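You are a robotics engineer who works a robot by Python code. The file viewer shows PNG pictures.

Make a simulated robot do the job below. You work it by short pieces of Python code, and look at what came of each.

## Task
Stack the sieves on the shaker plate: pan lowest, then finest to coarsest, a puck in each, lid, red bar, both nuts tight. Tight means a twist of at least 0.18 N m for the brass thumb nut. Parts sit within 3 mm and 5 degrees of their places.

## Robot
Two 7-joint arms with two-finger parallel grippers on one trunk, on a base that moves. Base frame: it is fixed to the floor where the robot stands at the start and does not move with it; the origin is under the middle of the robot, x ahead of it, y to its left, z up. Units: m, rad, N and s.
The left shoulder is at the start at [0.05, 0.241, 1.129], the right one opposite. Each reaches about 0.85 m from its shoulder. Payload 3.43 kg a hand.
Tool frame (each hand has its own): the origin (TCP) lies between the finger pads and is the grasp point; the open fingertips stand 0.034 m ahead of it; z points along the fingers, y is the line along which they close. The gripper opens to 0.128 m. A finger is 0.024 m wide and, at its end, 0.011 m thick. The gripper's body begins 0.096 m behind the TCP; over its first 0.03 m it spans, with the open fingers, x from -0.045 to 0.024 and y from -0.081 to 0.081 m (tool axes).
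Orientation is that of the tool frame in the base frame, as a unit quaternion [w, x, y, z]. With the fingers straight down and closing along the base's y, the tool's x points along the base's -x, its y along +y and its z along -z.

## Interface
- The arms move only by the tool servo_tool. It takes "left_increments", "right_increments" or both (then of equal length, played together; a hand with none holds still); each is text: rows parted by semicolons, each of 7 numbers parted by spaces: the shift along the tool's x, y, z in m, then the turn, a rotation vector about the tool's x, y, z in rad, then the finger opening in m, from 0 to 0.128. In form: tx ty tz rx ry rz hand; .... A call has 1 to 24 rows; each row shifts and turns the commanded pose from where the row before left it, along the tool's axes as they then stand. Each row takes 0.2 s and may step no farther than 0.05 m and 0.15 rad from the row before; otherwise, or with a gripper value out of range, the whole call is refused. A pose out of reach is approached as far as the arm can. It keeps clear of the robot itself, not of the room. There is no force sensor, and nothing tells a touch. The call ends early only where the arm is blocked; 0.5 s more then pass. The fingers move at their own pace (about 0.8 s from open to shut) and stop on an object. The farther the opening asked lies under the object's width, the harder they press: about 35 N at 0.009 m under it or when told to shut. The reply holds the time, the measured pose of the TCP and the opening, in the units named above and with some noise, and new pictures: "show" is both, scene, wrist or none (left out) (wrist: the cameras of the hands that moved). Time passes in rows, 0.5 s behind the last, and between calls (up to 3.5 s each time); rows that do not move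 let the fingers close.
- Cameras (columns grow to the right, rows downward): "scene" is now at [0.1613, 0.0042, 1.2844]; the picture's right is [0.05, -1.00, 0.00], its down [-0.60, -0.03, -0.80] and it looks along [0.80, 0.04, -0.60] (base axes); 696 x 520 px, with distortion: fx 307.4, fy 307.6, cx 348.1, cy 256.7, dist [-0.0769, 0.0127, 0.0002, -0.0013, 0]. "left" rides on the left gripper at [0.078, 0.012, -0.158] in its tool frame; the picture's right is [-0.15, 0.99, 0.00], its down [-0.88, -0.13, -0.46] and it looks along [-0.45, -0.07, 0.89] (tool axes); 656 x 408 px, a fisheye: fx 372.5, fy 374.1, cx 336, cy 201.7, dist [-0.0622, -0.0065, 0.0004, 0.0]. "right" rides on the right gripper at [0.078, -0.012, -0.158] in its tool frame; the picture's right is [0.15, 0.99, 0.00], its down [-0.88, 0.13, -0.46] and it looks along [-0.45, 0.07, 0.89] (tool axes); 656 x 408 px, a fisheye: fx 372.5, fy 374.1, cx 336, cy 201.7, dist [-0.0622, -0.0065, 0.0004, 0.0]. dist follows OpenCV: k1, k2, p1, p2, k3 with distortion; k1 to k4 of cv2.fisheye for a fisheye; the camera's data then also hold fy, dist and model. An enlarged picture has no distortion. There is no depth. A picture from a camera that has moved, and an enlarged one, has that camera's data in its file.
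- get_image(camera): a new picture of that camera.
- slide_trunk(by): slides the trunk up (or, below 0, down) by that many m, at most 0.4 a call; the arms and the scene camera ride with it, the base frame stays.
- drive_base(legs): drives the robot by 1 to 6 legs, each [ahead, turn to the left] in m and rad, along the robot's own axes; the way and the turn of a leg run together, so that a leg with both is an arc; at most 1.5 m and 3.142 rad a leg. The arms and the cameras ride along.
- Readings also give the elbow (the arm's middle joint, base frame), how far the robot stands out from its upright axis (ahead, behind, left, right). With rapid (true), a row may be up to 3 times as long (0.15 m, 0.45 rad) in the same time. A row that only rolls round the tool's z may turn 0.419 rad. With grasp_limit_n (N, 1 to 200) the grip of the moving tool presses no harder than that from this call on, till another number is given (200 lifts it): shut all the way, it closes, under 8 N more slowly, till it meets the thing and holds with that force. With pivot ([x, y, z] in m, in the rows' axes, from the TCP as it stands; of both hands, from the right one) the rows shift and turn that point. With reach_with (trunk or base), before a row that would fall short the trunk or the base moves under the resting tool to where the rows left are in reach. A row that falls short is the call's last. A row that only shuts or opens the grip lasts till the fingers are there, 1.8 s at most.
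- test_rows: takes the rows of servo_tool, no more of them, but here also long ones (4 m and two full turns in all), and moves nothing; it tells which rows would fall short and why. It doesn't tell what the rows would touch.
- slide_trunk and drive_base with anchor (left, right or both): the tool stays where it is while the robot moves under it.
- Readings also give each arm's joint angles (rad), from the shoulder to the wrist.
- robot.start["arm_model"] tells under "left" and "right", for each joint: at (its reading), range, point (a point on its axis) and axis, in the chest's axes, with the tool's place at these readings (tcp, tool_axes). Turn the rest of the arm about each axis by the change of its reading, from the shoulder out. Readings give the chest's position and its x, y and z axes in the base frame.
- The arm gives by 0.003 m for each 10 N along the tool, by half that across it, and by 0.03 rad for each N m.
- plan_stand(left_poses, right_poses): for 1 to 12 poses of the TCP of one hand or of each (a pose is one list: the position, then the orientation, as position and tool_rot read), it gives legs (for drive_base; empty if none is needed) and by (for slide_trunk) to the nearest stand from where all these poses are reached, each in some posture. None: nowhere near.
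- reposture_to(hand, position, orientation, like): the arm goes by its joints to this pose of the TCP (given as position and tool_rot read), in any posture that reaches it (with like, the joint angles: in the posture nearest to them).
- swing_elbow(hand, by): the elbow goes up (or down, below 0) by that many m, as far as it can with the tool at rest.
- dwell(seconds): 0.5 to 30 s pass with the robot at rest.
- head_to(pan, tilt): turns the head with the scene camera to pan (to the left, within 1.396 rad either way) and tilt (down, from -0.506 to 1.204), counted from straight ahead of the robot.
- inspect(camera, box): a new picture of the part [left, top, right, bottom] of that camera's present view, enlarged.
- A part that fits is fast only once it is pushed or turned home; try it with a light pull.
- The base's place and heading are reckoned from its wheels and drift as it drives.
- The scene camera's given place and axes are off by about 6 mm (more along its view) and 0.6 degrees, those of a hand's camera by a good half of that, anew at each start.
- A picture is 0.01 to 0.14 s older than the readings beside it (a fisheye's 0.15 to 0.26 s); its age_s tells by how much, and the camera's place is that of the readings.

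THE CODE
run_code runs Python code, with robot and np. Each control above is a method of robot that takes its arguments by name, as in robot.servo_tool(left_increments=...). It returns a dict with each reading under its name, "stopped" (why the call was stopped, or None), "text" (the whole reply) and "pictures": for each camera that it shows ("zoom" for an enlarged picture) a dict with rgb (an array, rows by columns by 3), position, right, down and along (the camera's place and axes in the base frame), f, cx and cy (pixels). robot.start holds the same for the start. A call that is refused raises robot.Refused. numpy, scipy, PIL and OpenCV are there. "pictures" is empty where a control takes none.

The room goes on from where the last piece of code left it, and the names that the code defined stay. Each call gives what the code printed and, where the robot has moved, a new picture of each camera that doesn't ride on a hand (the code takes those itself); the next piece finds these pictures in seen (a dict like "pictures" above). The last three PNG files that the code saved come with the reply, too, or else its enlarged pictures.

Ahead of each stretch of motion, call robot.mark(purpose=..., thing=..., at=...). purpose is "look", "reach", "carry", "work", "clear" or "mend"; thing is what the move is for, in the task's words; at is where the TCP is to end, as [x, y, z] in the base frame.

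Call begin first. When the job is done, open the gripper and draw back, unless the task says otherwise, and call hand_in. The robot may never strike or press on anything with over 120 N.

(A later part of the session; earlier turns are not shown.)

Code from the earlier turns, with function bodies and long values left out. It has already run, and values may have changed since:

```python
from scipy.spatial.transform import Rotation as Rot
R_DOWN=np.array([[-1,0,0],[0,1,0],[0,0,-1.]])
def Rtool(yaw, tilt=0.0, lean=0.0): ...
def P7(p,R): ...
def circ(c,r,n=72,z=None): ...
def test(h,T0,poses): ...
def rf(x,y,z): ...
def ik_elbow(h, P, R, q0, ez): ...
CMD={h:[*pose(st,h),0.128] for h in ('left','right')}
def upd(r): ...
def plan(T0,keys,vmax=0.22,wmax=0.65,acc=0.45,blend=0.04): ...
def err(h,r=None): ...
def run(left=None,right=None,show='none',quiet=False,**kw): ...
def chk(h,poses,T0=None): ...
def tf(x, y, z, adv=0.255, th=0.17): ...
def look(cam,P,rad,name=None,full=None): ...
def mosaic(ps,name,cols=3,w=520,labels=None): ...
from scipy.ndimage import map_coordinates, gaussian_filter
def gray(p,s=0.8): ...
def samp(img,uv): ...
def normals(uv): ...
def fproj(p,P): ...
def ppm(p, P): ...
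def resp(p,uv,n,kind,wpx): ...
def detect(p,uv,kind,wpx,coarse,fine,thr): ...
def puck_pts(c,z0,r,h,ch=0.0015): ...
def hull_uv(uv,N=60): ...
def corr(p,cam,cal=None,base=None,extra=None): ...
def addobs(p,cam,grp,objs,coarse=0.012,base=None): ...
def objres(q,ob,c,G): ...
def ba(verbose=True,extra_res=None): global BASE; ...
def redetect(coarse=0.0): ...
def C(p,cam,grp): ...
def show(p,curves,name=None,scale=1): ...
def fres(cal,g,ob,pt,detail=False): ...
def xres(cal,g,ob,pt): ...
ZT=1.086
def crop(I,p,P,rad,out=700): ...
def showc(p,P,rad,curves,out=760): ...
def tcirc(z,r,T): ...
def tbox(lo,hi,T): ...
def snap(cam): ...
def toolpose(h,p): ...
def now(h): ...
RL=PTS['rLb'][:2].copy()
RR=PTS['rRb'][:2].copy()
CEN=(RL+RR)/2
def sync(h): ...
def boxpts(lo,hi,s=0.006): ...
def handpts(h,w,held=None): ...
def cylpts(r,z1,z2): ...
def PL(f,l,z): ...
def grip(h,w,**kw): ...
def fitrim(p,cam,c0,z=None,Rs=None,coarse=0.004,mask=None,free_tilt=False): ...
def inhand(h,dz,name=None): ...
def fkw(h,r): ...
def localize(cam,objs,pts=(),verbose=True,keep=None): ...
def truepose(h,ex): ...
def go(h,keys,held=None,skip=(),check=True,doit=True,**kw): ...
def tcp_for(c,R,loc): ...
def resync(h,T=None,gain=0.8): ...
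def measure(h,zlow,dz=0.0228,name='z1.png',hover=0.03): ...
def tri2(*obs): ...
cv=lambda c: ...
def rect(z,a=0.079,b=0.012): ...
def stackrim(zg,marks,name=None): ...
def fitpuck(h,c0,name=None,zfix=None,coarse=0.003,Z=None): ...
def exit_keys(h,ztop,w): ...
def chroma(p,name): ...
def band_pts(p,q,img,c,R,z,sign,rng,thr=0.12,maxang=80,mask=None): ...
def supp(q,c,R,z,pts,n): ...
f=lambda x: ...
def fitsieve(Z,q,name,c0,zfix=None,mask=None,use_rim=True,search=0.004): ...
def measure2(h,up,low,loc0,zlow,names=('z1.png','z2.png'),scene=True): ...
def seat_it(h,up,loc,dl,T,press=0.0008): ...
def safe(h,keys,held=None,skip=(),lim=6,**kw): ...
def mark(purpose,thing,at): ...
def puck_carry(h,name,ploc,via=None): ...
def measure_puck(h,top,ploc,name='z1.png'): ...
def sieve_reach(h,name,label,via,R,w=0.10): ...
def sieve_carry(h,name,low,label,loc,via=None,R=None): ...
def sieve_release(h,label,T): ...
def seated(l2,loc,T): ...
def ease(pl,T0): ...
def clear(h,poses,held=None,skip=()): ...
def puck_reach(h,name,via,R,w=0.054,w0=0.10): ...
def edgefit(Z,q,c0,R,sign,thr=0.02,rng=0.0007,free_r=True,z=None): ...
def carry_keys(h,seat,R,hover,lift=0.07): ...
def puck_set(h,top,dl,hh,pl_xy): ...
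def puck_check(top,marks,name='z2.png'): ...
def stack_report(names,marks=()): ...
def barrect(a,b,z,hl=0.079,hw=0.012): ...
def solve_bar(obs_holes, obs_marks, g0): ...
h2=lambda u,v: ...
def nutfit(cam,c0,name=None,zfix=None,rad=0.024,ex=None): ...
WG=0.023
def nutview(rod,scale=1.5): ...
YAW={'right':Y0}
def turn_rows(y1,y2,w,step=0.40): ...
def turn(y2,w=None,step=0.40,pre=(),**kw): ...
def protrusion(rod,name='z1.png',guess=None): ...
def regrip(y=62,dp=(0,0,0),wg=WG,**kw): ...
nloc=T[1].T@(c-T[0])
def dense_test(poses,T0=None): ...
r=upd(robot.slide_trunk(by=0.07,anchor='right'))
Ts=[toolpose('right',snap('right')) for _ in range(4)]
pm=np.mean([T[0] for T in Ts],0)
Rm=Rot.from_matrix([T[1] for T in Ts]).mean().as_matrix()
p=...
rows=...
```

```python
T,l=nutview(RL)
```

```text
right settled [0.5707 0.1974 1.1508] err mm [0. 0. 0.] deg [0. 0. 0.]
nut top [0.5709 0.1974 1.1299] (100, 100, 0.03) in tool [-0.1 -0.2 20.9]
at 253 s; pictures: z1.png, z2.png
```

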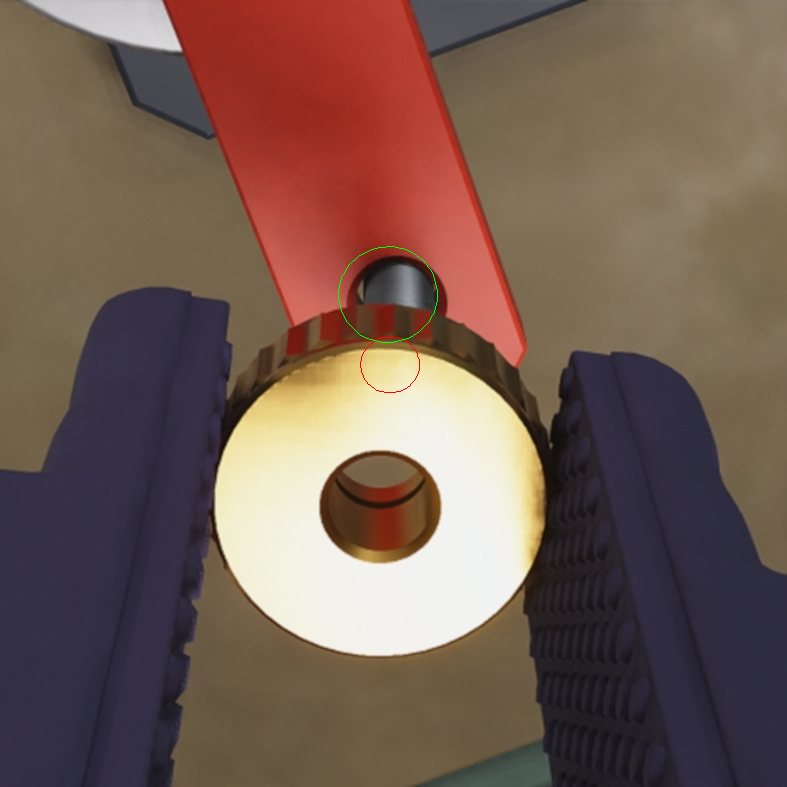

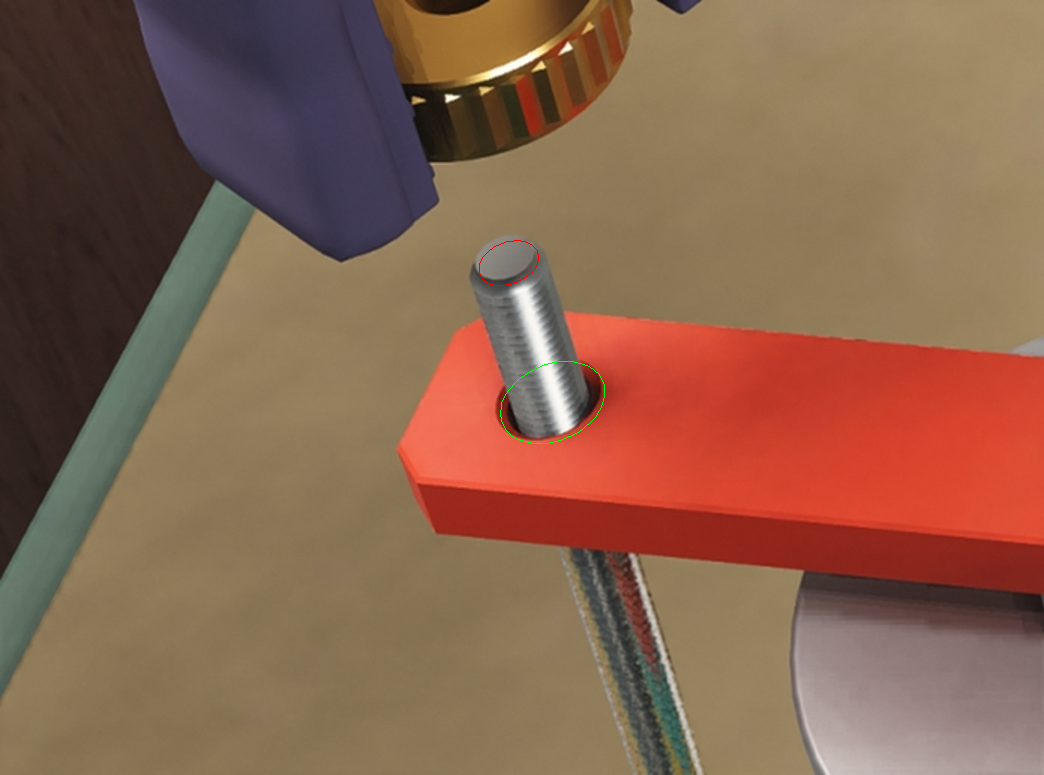

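```python
snap('scene')
for zf in (1.1284,1.1299):
    c,i,I=nutfit('scene',np.array([0.5712,0.1965,zf]),'z1.png',zfix=zf); print(zf,c,i)
Z=look('scene',[*RL,ZT],0.015); q=corr(Z,'scene')
x,pts,e=edgefit(Z,q,[*RL,ZT],0.003,0,thr=0.04,rng=0.0006,free_r=False); print('rod top in scene',x,e)
Z=look('right',[*RL,1.0643],0.015); q=corr(Z,'right')
x,pts,e=edgefit(Z,q,[0.5697,0.2016,1.0643],0.0055,0,thr=0.04,rng=0.0008,free_r=True); print('bar hole in hand',x,e,len(pts))
show(q,[circ([x[0],x[1],1.0643],x[2]),circ([0.5697,0.2016,1.0643],0.004)],'z2.png')
```

```text
1.1284 [0.5711 0.1968 1.1284] (99, 66, 0.03)
1.1299 [0.5698 0.1958 1.1299] (99, 68, 0.04)
rod top in scene [0.571  0.2013 0.003 ] 0.021083032902293276
bar hole in hand [0.5696 0.2013 0.0055] 0.04626215557995427 153
at 253 s; pictures: z1.png, z2.png
```

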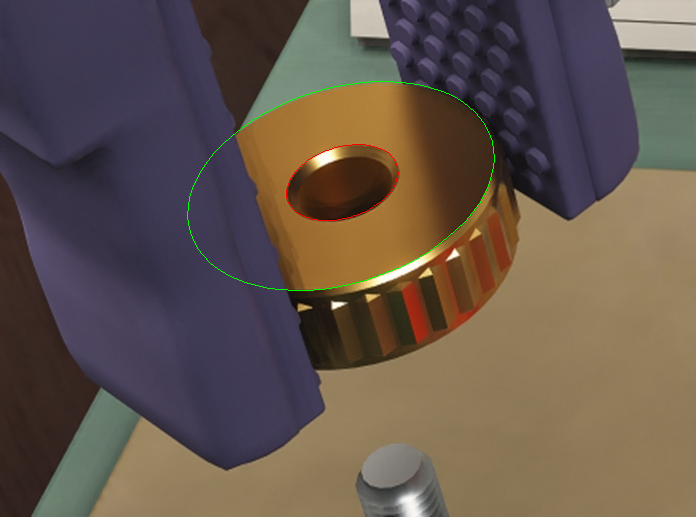

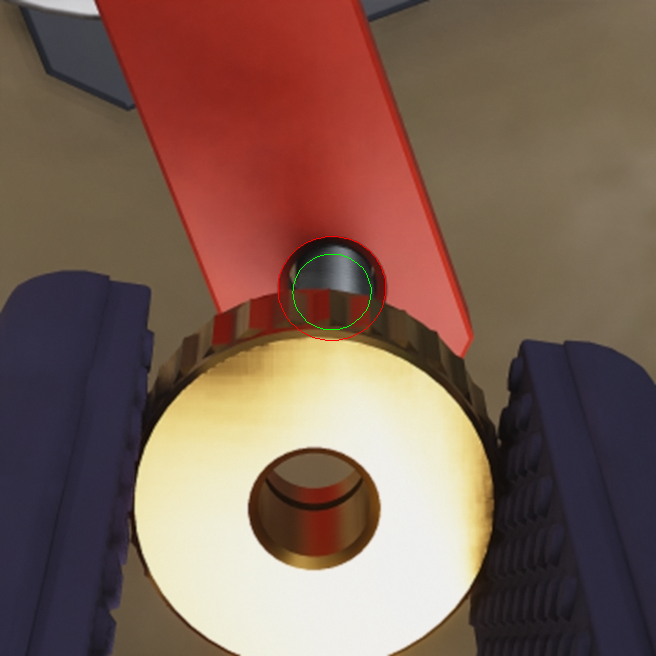

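```python
xy=CMD['right'][0][:2]+[-0.0009,0.0043]
mark('carry','brass thumb nut',[*xy,1.103])
go('right',[dict(p=[*xy,1.14],R=Rtool(66),b=0.004),dict(p=[*xy,1.128],v=0.05)],check=False); YAW['right']=66
def relcheck(rod):
    T=now('right'); snap('scene')
    c,i,I1=nutfit('right',T[0]+T[1]@nloc,'z1.png',rad=0.03); print('hand: nut top',c,i,'in tool',((T[1].T@(c-T[0]))*1000).round(1))
    cs,i,I=nutfit('scene',c+[0,0,-0.0015],'z2.png',zfix=c[2]-0.0015,rad=0.04); print('scene: nut top',cs,i)
    return T,c,cs
T,c,cs=relcheck(RL)
```

```text
right rows 5 t 253.8 pos [0.5699, 0.2013, 1.1289] err mm [ 0.1 -0.4  0.9] deg [ 0.06 -0.1   0.01] w 0.0284 q [2.025, -0.197, -1.541, 1.236, -1.131, 1.655, -2.693] elbow [0.56, -0.0999, 1.3311]
right settled [0.5678 0.2018 1.1292] err mm [-2.   0.1  1.2] deg [ 0.03 -0.07 -0.  ]
hand: nut top [0.5681 0.2018 1.1081] (100, 100, 0.02) in tool [-0.1 -0.2 21.1]
scene: nut top [0.5698 0.2018 1.1066] (98, 69, 0.04)
at 254 s; pictures: scene, z1.png, z2.png
```

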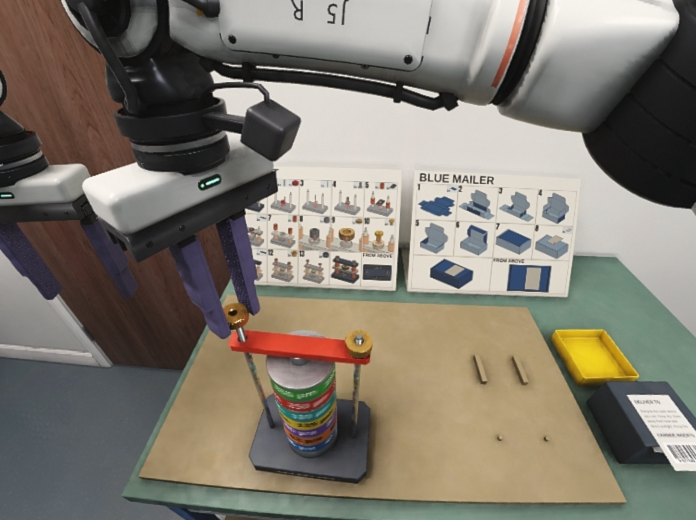

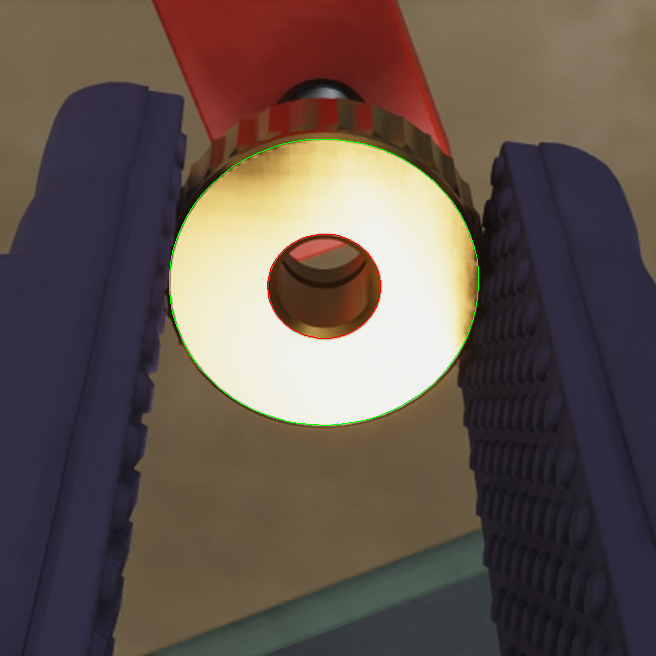

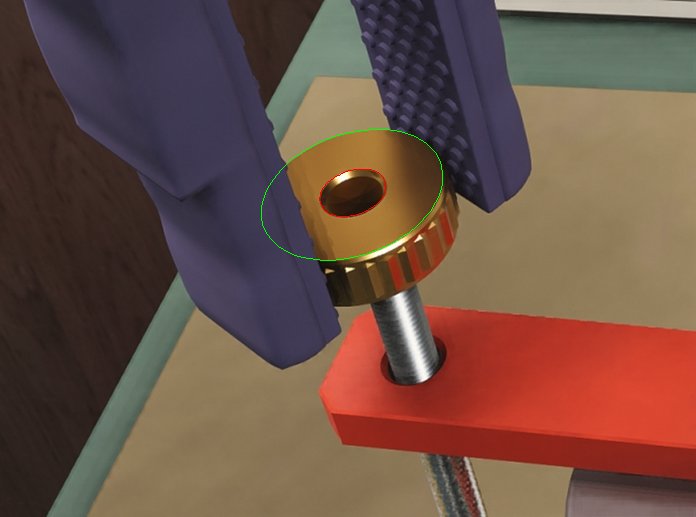

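```python
Z=look('right',[0.568,0.2016,1.0643],0.015); q=corr(Z,'right')
x,pts,e=edgefit(Z,q,[0.568,0.2016,1.0643],0.0055,0,thr=0.04,rng=0.0008,free_r=False); print('bar hole in hand',x,e,len(pts))
show(q,[circ([*c[:2],1.0643],0.0055),circ([*c[:2],1.0643],0.004)],'z1.png')
Z=look('scene',[*RL,1.075],0.022); q=corr(Z,'scene')
x,pts,e=edgefit(Z,q,[0.571,0.2013,1.0628],0.0055,0,thr=0.04,rng=0.0008,free_r=False); print('bar hole in scene',x,e,len(pts))
show(q,[circ([*cs[:2],1.0628],0.0055),circ([*cs[:2],1.0628],0.004),circ([*cs[:2],1.08],0.004)],'z2.png')
```

```text
bar hole in hand [0.5681 0.2015 0.0055] 0.0876184074253219 89
bar hole in scene [0.5708 0.2013 0.0055] 0.07688973512349102 167
at 254 s; pictures: z1.png, z2.png
```

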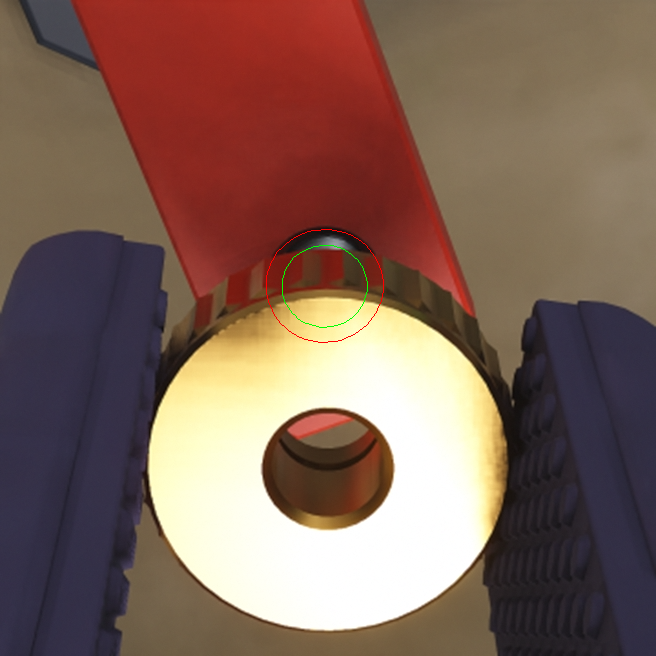

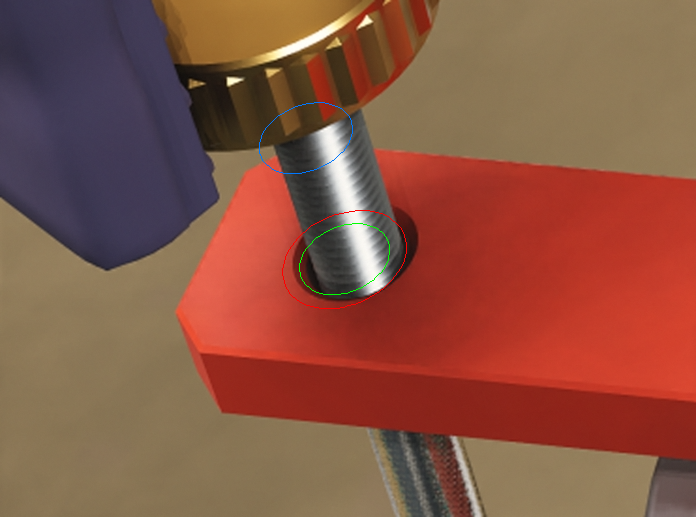

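```python
xy=CMD['right'][0][:2]+[0.0005,-0.0004]
go('right',[dict(p=[*xy,1.1255],v=0.03,b=0.001),dict(p=[*xy,1.1035],v=0.03)],check=False)
h,l,T=protrusion(RL)
```

```text
right rows 7 t 255.3 pos [0.5692, 0.2002, 1.1062] err mm [-1.1 -1.1  2.7] deg [0.1  0.06 0.17] w 0.0284 q [1.988, -0.185, -1.566, 1.281, -1.159, 1.616, -2.676] elbow [0.5672, -0.1009, 1.3196]
right settled [0.5693 0.2011 1.1064] err mm [-1.  -0.1  2.9] deg [ 0.13 -0.09  0.15]
protrusion mm 4.0 3.62 side 0.02 nut in tool [-0.1 -0.2 21. ] (100, 100, 0.03)
at 255 s; pictures: scene, z1.png
```

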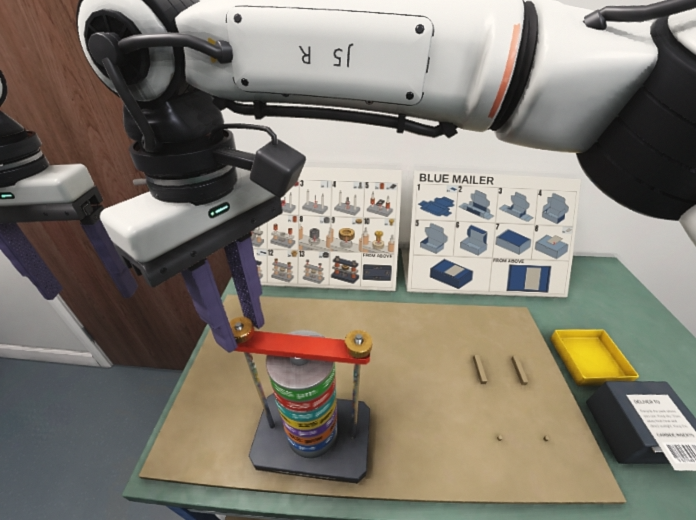

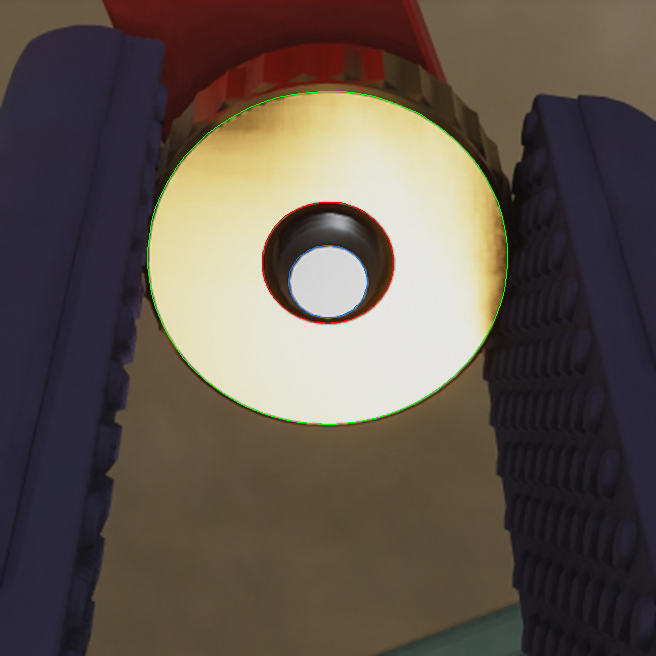

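```python
def short(r): 
    s=[x for x in r['text'].split('\n') if 'out of reach' in x or 'short' in x]
    if s: print('SHORT',s); raise RuntimeError('short')
CMD['right'][0][:2]+= [-0.0006,-0.0003]
rows=turn_rows(66,-265,WG,0.40); tx=chk('right',rows); print(tx); assert tx.startswith('every')
mark('work','brass thumb nut',CMD['right'][0].tolist())
r=turn(-265); short(r)
h,l,T=protrusion(RL)
```

```text
every row is in reach
right rows 16 t 259.0 pos [0.5711, 0.2013, 1.1057] err mm [1.4 0.3 2.2] deg [-0.08  0.08 -0.22] w 0.0284 q [2.236, -0.223, -1.861, 1.278, -0.81, 1.405, 2.967] elbow [0.531, -0.0954, 1.3773]
right settled [0.5667 0.2015 1.1053] err mm [-3.   0.5  1.8] deg [-0.04 -0.08 -0.29]
protrusion mm 4.4 4.68 side 0.01 nut in tool [-0.1 -0.2 21. ] (100, 100, 0.03)
at 259 s; pictures: scene, z1.png
```

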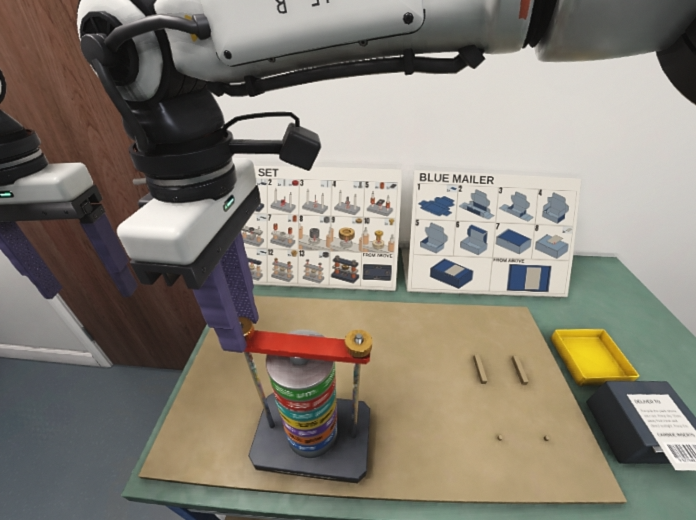

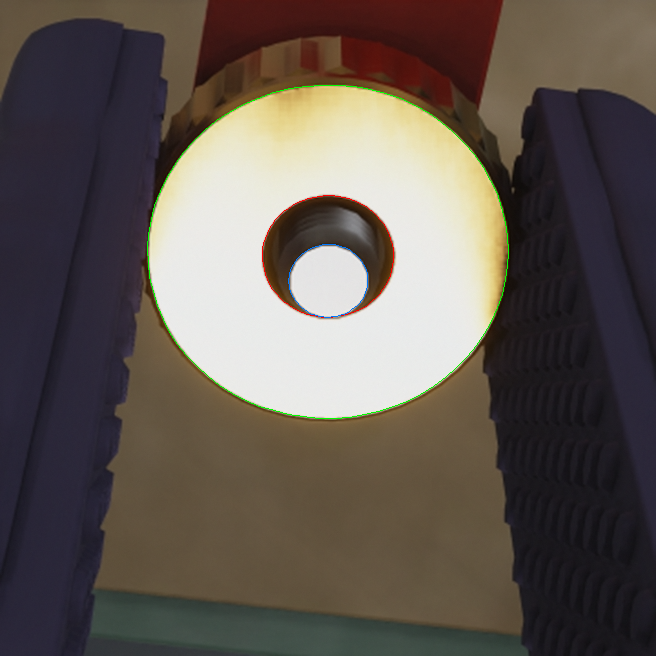

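```python
r=regrip(64); short(r)
rows=turn_rows(64,-265,WG,0.40); tx=chk('right',rows); print(tx)
h,l,T=protrusion(RL,guess=np.array([0,0,0.0195]))
```

```text
right rows 17 t 264.2 pos [0.5698, 0.1999, 1.1043] err mm [ 0.1 -1.1  0.8] deg [ 0.13  0.22 -0.09] w 0.028 q [1.834, -0.199, -1.393, 1.279, -1.349, 1.761, -2.59] elbow [0.5785, -0.0943, 1.2777]
every row is in reach
right settled [0.5694 0.2014 1.1048] err mm [-0.4  0.5  1.3] deg [-0.1   0.18 -0.12]
protrusion mm 4.35 4.76 side 0.0 nut in tool [-0.5 -0.1 19.5] (100, 99, 0.02)
at 264 s; pictures: scene, z1.png
```

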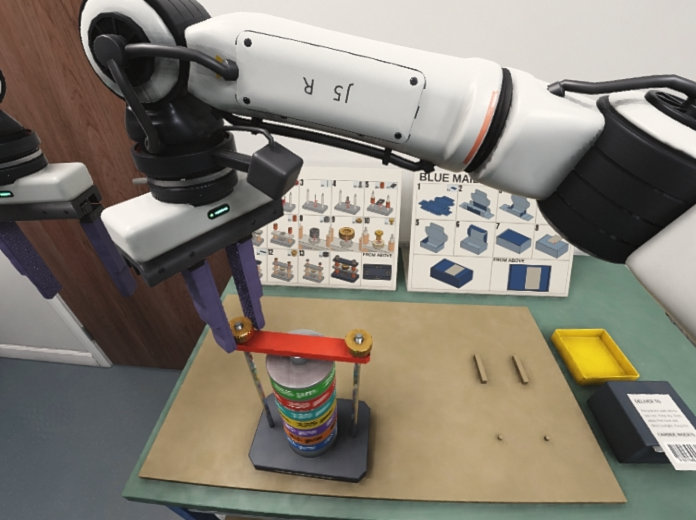

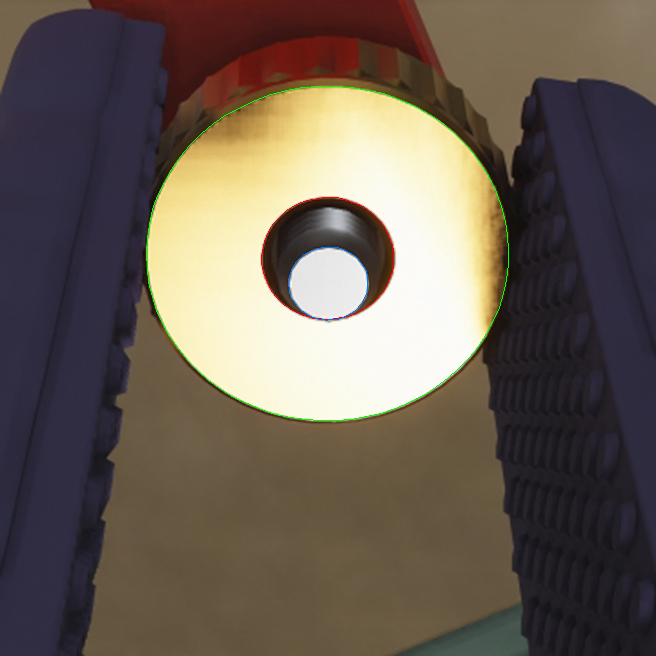

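```python
nloc=l.copy()
r=turn(-265); short(r)
h,l,T=protrusion(RL,'z1.png')
r=regrip(64,dp=(0,0,-0.0005)); short(r)
rows=turn_rows(64,-265,WG,0.40); tx=chk('right',rows); print(tx)
h,l,T=protrusion(RL,'z2.png',guess=np.array([0,0,0.0198]))
```

```text
right rows 16 t 268.5 pos [0.5707, 0.1997, 1.1019] err mm [ 1.  -1.3 -1.6] deg [-0.09  0.24 -0.06] w 0.028 q [2.253, -0.229, -1.887, 1.283, -0.782, 1.384, 2.951] elbow [0.526, -0.0938, 1.3803]
right settled [0.5689 0.1993 1.1024] err mm [-0.8 -1.7 -1.1] deg [-0.17  0.09 -0.07]
protrusion mm 5.5 5.89 side -0.0 nut in tool [-0.2 -0.1 19.5] (95, 99, 0.03)
right rows 17 t 274.5 pos [0.5713, 0.2004, 1.1032] err mm [ 1.6 -0.6  0.2] deg [0.04 0.16 0.01] w 0.0282 q [1.84, -0.199, -1.403, 1.279, -1.344, 1.751, -2.595] elbow [0.5792, -0.0957, 1.2837]
every row is in reach
right settled [0.569  0.2018 1.1047] err mm [-0.7  0.9  1.7] deg [-0.1   0.1   0.13]
protrusion mm 5.5 5.94 side 0.01 nut in tool [ 0.4 -0.1 19.8] (99, 95, 0.02)
at 275 s; pictures: scene, z1.png, z2.png
```

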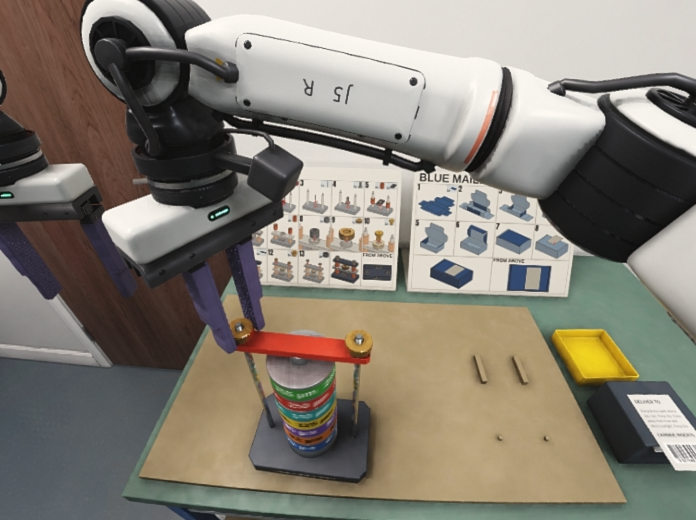

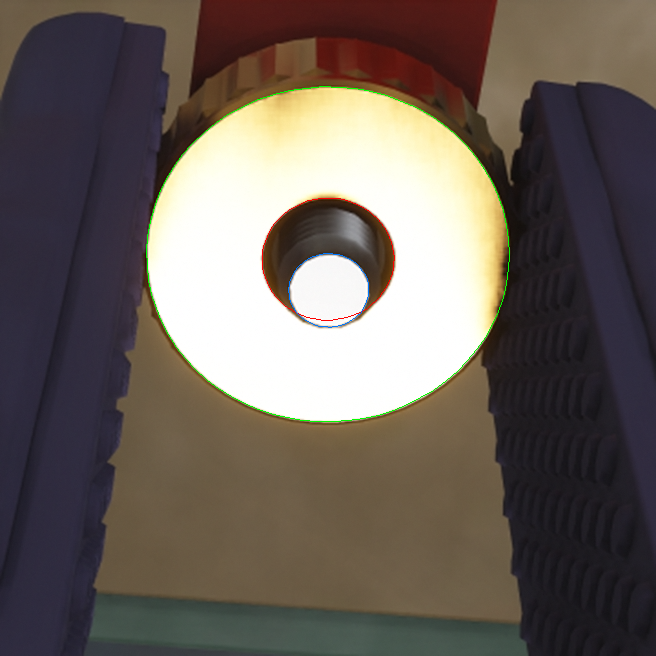

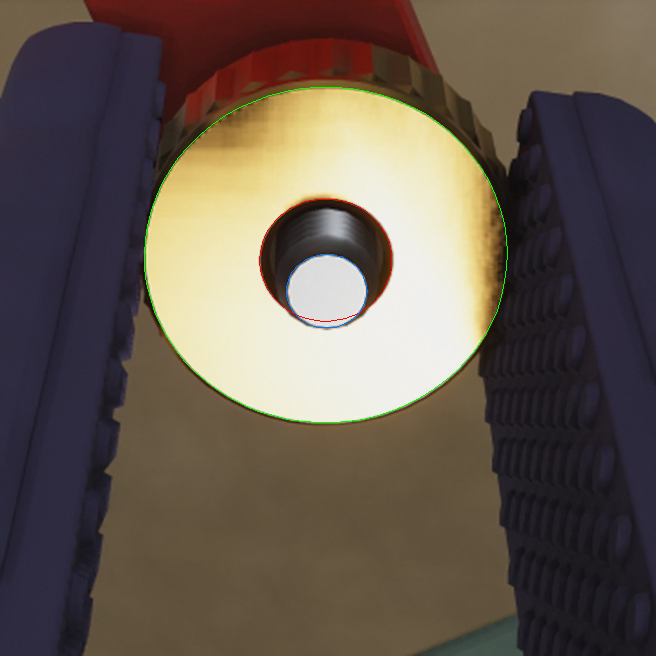

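```python
nloc=l.copy()
r=turn(-265); short(r)
h,l,T=protrusion(RL,'z1.png')
assert 6.7<h*1000<7.4 and abs(err('right')[1][2])<0.6
r=regrip(60,dp=(0,0,-0.0005)); short(r)
rows=turn_rows(60,-260,WG,0.40); tx=chk('right',rows); print(tx)
h,l,T=protrusion(RL,'z2.png',guess=np.array([0,0,0.0205]))
```

```text
right rows 16 t 278.1 pos [0.5709, 0.2012, 1.1025] err mm [ 1.2  0.2 -0.5] deg [-0.08  0.08 -0.06] w 0.0282 q [2.248, -0.229, -1.881, 1.281, -0.791, 1.388, 2.957] elbow [0.527, -0.0919, 1.3798]
right settled [0.5681 0.2012 1.1026] err mm [-1.7  0.2 -0.4] deg [-0.18 -0.01 -0.22]
protrusion mm 6.55 6.99 side 0.0 nut in tool [ 0.7 -0.2 19.8] (83, 100, 0.02)
right rows 16 t 283.0 pos [0.5706, 0.2007, 1.102] err mm [ 0.9 -0.3 -0.5] deg [0.04 0.16 0.1 ] w 0.028 q [1.838, -0.199, -1.403, 1.281, -1.346, 1.749, -2.524] elbow [0.5785, -0.0932, 1.2831]
every row is in reach
right settled [0.5692 0.2026 1.1041] err mm [-0.5  1.6  1.6] deg [0.06 0.21 0.08]
protrusion mm 6.6 7.06 side -0.01 nut in tool [ 0.8 -0.2 20.5] (78, 98, 0.03)
at 283 s; pictures: scene, z1.png, z2.png
```

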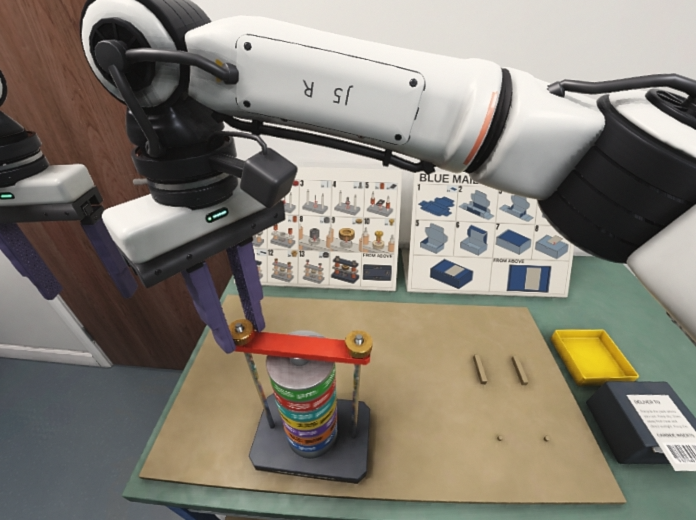

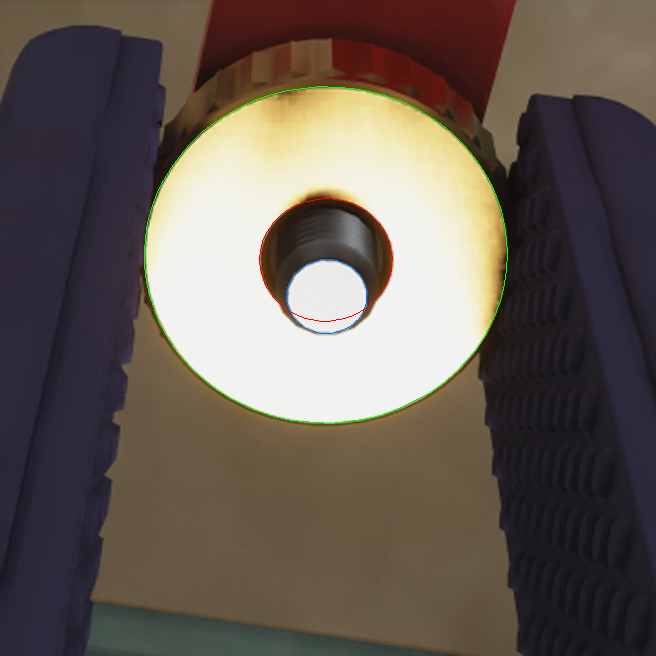

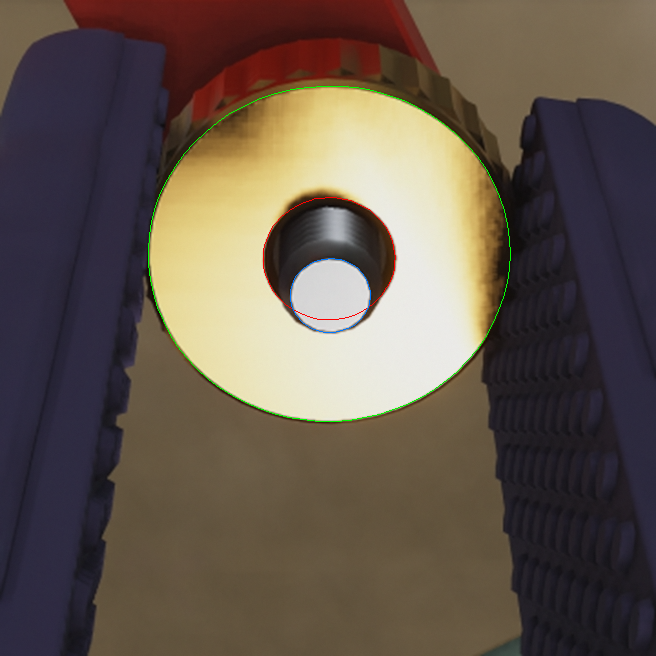

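```python
nloc=l.copy()
HIST=[]
def tstep(y2,rod,name='z1.png',step=0.3):
    r=turn(y2,step=step); short(r); e1=err('right')[1][2]
    h,l,T=protrusion(rod,name)
    e2=np.degrees(Rot.from_matrix(T[1]@CMD['right'][1].T).as_rotvec())[2]
    HIST.append((y2,h*1000,e1,e2,r['right_width'])); print('yaw',y2,'prot',round(h*1000,2),'lag',round(e1,2),round(e2,2),'w',r['right_width']); return h,(e1+e2)/2
hp=h
for y2 in (-30,-80,-130,-180):
    dy=YAW['right']-y2
    h,lag=tstep(y2,RL)
    if lag>0.25 or (h-hp)*1000<0.4*dy/360*1.25: break
    hp=h
```

```text
right rows 7 t 284.8 pos [0.5705, 0.2011, 1.1017] err mm [ 0.8  0.1 -0.8] deg [ 0.06  0.22 -0.27] w 0.028 q [1.915, -0.19, -1.496, 1.279, -1.243, 1.672, -0.969] elbow [0.5735, -0.0949, 1.3027]
right settled [0.5705 0.2011 1.1032] err mm [0.7 0.1 0.7] deg [-0.04  0.27 -0.31]
protrusion mm 7.25 7.29 side -0.0 nut in tool [ 0.7 -0.2 20.5] (78, 94, 0.05)
yaw -30 prot 7.29 lag -0.27 -0.31 w 0.028
right rows 4 t 286.1 pos [0.5703, 0.2017, 1.1027] err mm [0.6 0.7 0.2] deg [-0.19  0.31 -0.51] w 0.028 q [1.995, -0.192, -1.587, 1.271, -1.14, 1.604, -0.126] elbow [0.5658, -0.0959, 1.3225]
right settled [0.5703 0.201  1.102 ] err mm [ 0.6  0.1 -0.5] deg [-0.33  0.31 -0.52]
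protrusion mm 7.15 7.32 side 0.02 nut in tool [ 0.8 -0.2 20.5] (67, 94, 0.05)
yaw -80 prot 7.32 lag -0.51 -0.52 w 0.028
at 286 s; pictures: scene, z1.png
```

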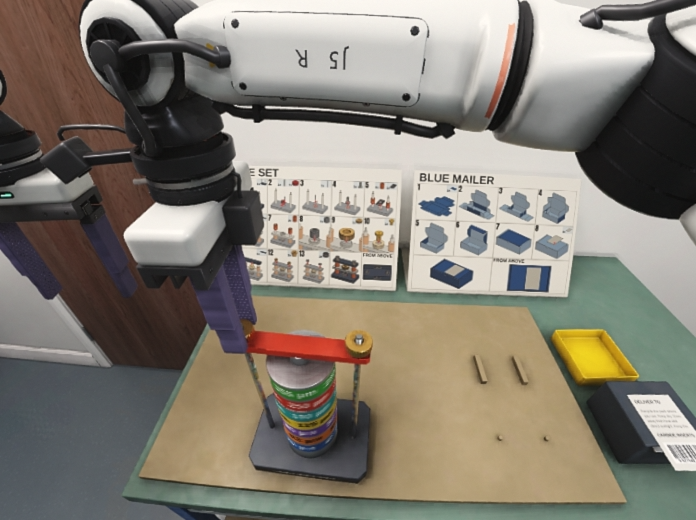

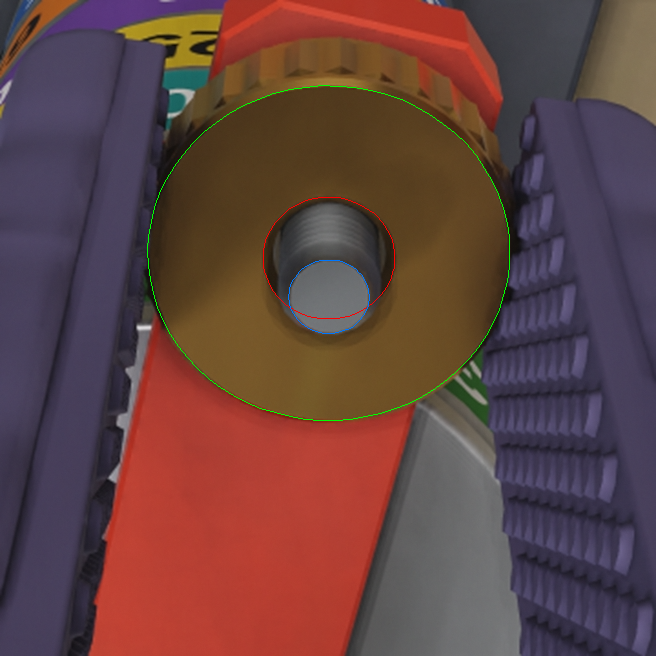

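```python
for y2 in (-130,-180,-220,-260):
    h,lag=tstep(y2,RL)
    if lag>0.1: break
```

```text
right rows 4 t 287.2 pos [0.5704, 0.2015, 1.1026] err mm [0.7 0.5 0.1] deg [ 0.01  0.26 -0.46] w 0.028 q [2.065, -0.19, -1.669, 1.279, -1.047, 1.536, 0.716] elbow [0.5584, -0.1006, 1.34]
right settled [0.5699 0.1992 1.1024] err mm [ 0.2 -1.8 -0.1] deg [ 0.18  0.26 -0.42]
protrusion mm 7.4 7.62 side -0.0 nut in tool [ 0.9 -0.2 20.5] (82, 90, 0.05)
yaw -130 prot 7.62 lag -0.46 -0.42 w 0.028
right rows 4 t 288.3 pos [0.5704, 0.2014, 1.1025] err mm [0.7 0.4 0. ] deg [-0.    0.34 -0.23] w 0.028 q [2.149, -0.204, -1.768, 1.278, -0.929, 1.464, 1.536] elbow [0.5427, -0.0972, 1.3566]
right settled [0.5688 0.1987 1.1015] err mm [-0.9 -2.3 -1. ] deg [ 0.03  0.29 -0.2 ]
protrusion mm 7.5 7.67 side 0.03 nut in tool [ 0.9 -0.2 20.5] (78, 96, 0.06)
yaw -180 prot 7.67 lag -0.23 -0.2 w 0.028
right rows 3 t 289.2 pos [0.5705, 0.2012, 1.1024] err mm [ 0.8  0.2 -0.1] deg [ 0.05  0.47 -0.24] w 0.028 q [2.246, -0.227, -1.881, 1.279, -0.785, 1.388, 2.166] elbow [0.5267, -0.0934, 1.3801]
right settled [0.5688 0.2    1.1027] err mm [-1.  -1.   0.2] deg [ 0.11  0.35 -0.33]
protrusion mm 7.5 7.98 side 0.02 nut in tool [ 0.9 -0.2 20.5] (69, 100, 0.03)
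yaw -220 prot 7.98 lag -0.24 -0.33 w 0.028
right rows 3 t 290.1 pos [0.5702, 0.2012, 1.1023] err mm [ 0.5  0.2 -0.2] deg [-0.18  0.15 -0.43] w 0.028 q [2.257, -0.23, -1.89, 1.279, -0.777, 1.384, 2.868] elbow [0.5234, -0.0907, 1.3781]
right settled [0.5703 0.2004 1.1017] err mm [ 0.6 -0.5 -0.8] deg [-0.1   0.02 -0.41]
protrusion mm 7.65 8.05 side 0.01 nut in tool [ 0.9 -0.2 20.5] (75, 100, 0.05)
yaw -260 prot 8.05 lag -0.43 -0.41 w 0.028
at 290 s; pictures: scene, z1.png
```

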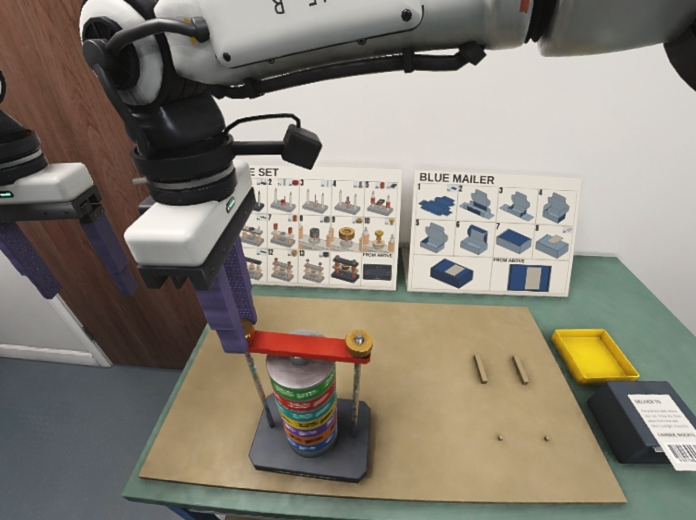

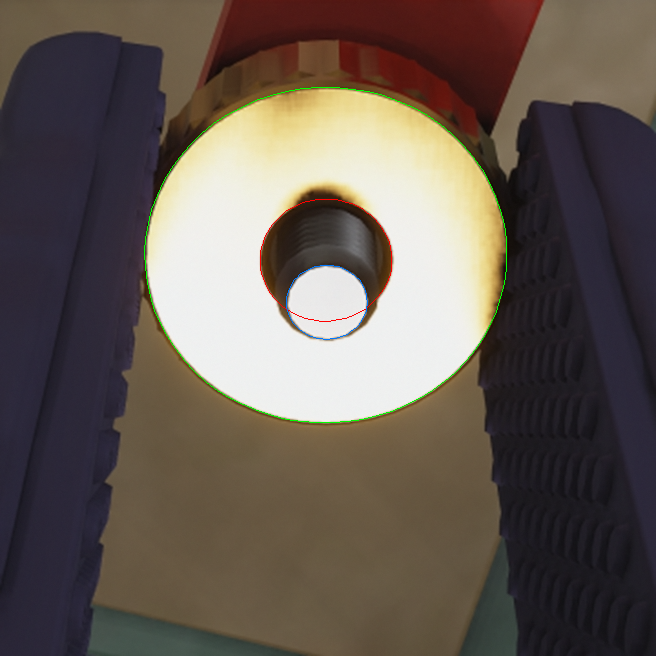

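```python
snap('scene')
Z=look('scene',[*CEN,1.06],0.095); q=corr(Z,'scene')
dxy=np.array([0.0005,0.0008])
show(q,[barrect(RL+dxy,RR+dxy,1.0628)],'z1.png',2)
Z=look('scene',[*RR,1.07],0.03); q=corr(Z,'scene'); show(q,[],'z2.png',1.2)
Z=look('scene',[*RL,1.07],0.03); q=corr(Z,'scene'); show(q,[],'z3.png',1.2)
```

```text
at 290 s; pictures: z1.png, z2.png, z3.png
```

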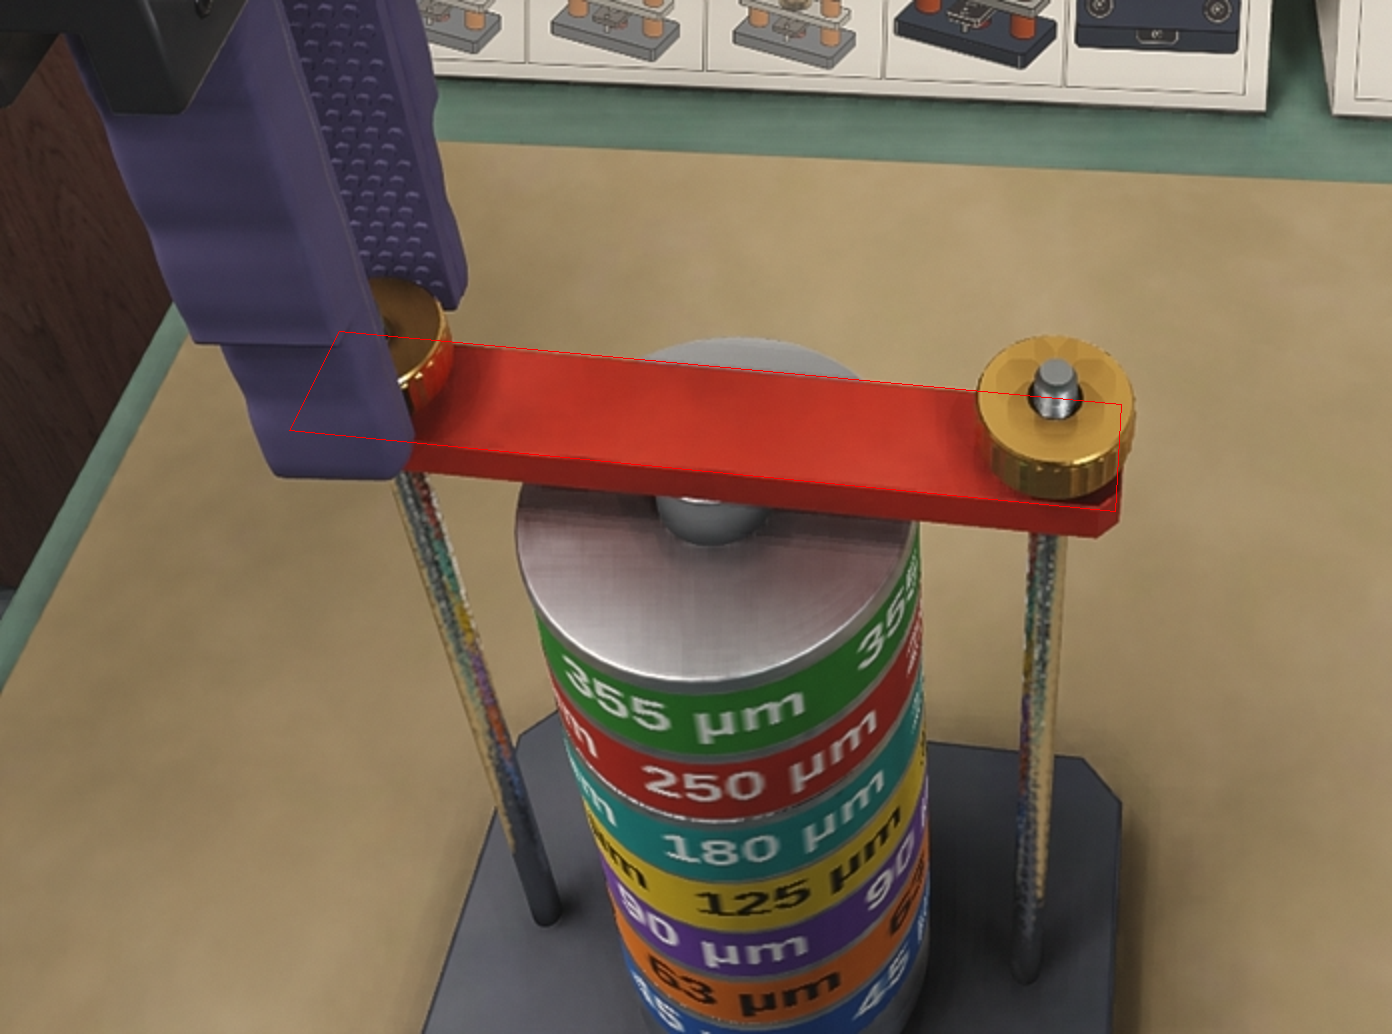

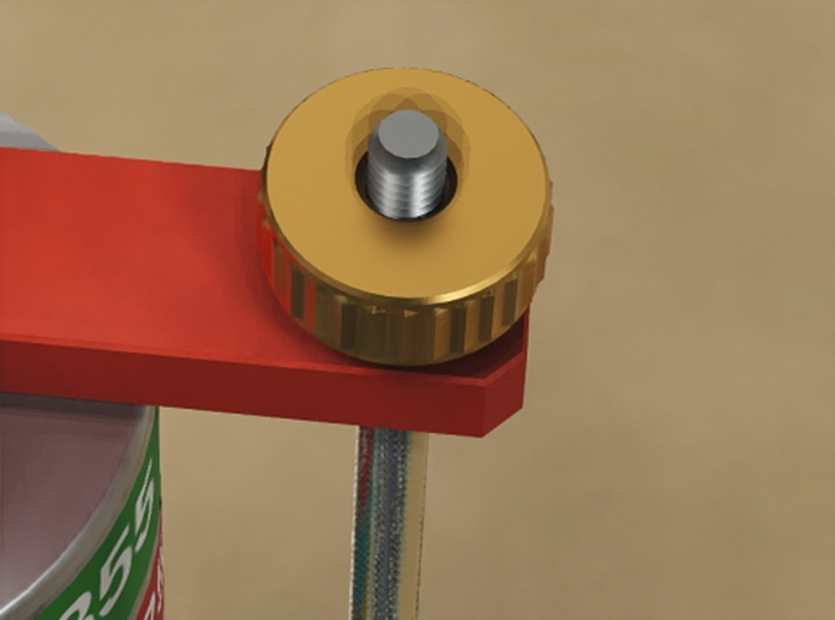

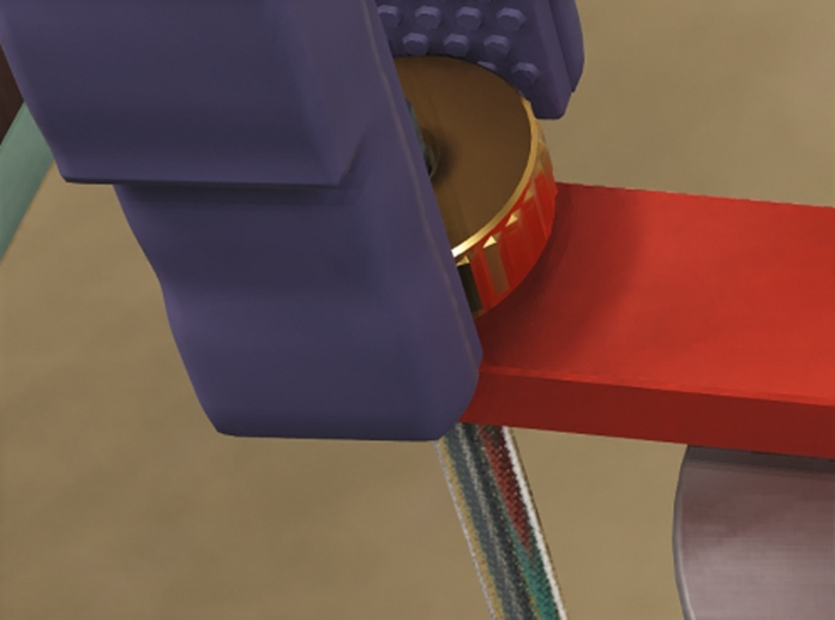

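```python
def barend(name=None):
    """height of the bar's near lower edge at the right end against the right rod's top, scene picture"""
    snap('scene'); Z=look('scene',[*RR,1.07],0.035); q=corr(Z,'scene')
    x,pts,e=edgefit(Z,q,[RR[0]+0.0003,RR[1]+0.0005,ZT],0.003,0,thr=0.03,rng=0.0012,free_r=False)
    a=Z['rgb'].astype(float); red=gaussian_filter(np.log((a[...,0]+10)/(a[...,1]+10)),1.0)
    u=(RL-RR)/np.linalg.norm(RL-RR); v=np.array([u[1],-u[0]]); v=v if v[0]<0 else -v
    zs=np.arange(1.048,1.058,0.00005); out=[]
    for s in (-0.004,0.010,0.020):
        P=np.array([[*(x[:2]+s*u+0.012*v),z] for z in zs]); g=samp(red,fproj(q,P)); d=np.gradient(g); j=np.nanargmax(d); out.append(zs[j])
    print('rod',x[:2],'bar lower edge z',np.round(out,5)); return np.array(out)
B0=barend()
r=regrip(60,dp=(0,0,-0.0005)); short(r)
h,l,T=protrusion(RL,'z2.png',guess=np.array([0,0,0.021])); nloc=l.copy(); barend()
for y2 in (15,-30):
    h,lag=tstep(y2,RL); B=barend()
    if lag>0.15 or (B-B0).mean()>0.0002: break
```

```text
rod [0.5824 0.0696] bar lower edge z [1.0535 1.0536 1.0536]
right rows 16 t 294.9 pos [0.569, 0.2014, 1.1017] err mm [-0.7  0.4 -0.3] deg [0.04 0.16 0.16] w 0.0282 q [1.852, -0.197, -1.417, 1.281, -1.332, 1.738, -2.525] elbow [0.5792, -0.095, 1.2832]
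right settled [0.5686 0.2001 1.1026] err mm [-1.1 -0.8  0.6] deg [-0.09  0.08  0.02]
protrusion mm 7.75 8.21 side -0.0 nut in tool [ 0.7 -0.2 21. ] (71, 99, 0.03)
rod [0.5824 0.0696] bar lower edge z [1.0535 1.0535 1.0536]
right rows 3 t 296.4 pos [0.5689, 0.2015, 1.1015] err mm [-0.8  0.5 -0.5] deg [ 0.    0.   -0.18] w 0.0282 q [1.888, -0.194, -1.461, 1.281, -1.283, 1.702, -1.744] elbow [0.5755, -0.0961, 1.2941]
right settled [0.5696 0.2018 1.1012] err mm [-0.1  0.9 -0.8] deg [ 0.06  0.08 -0.21]
protrusion mm 8.1 8.23 side -0.01 nut in tool [ 0.7 -0.2 21. ] (78, 89, 0.05)
yaw 15 prot 8.23 lag -0.18 -0.21 w 0.0282
rod [0.5825 0.0695] bar lower edge z [1.0539 1.0538 1.0538]
at 296 s; pictures: scene, z2.png, z1.png
```

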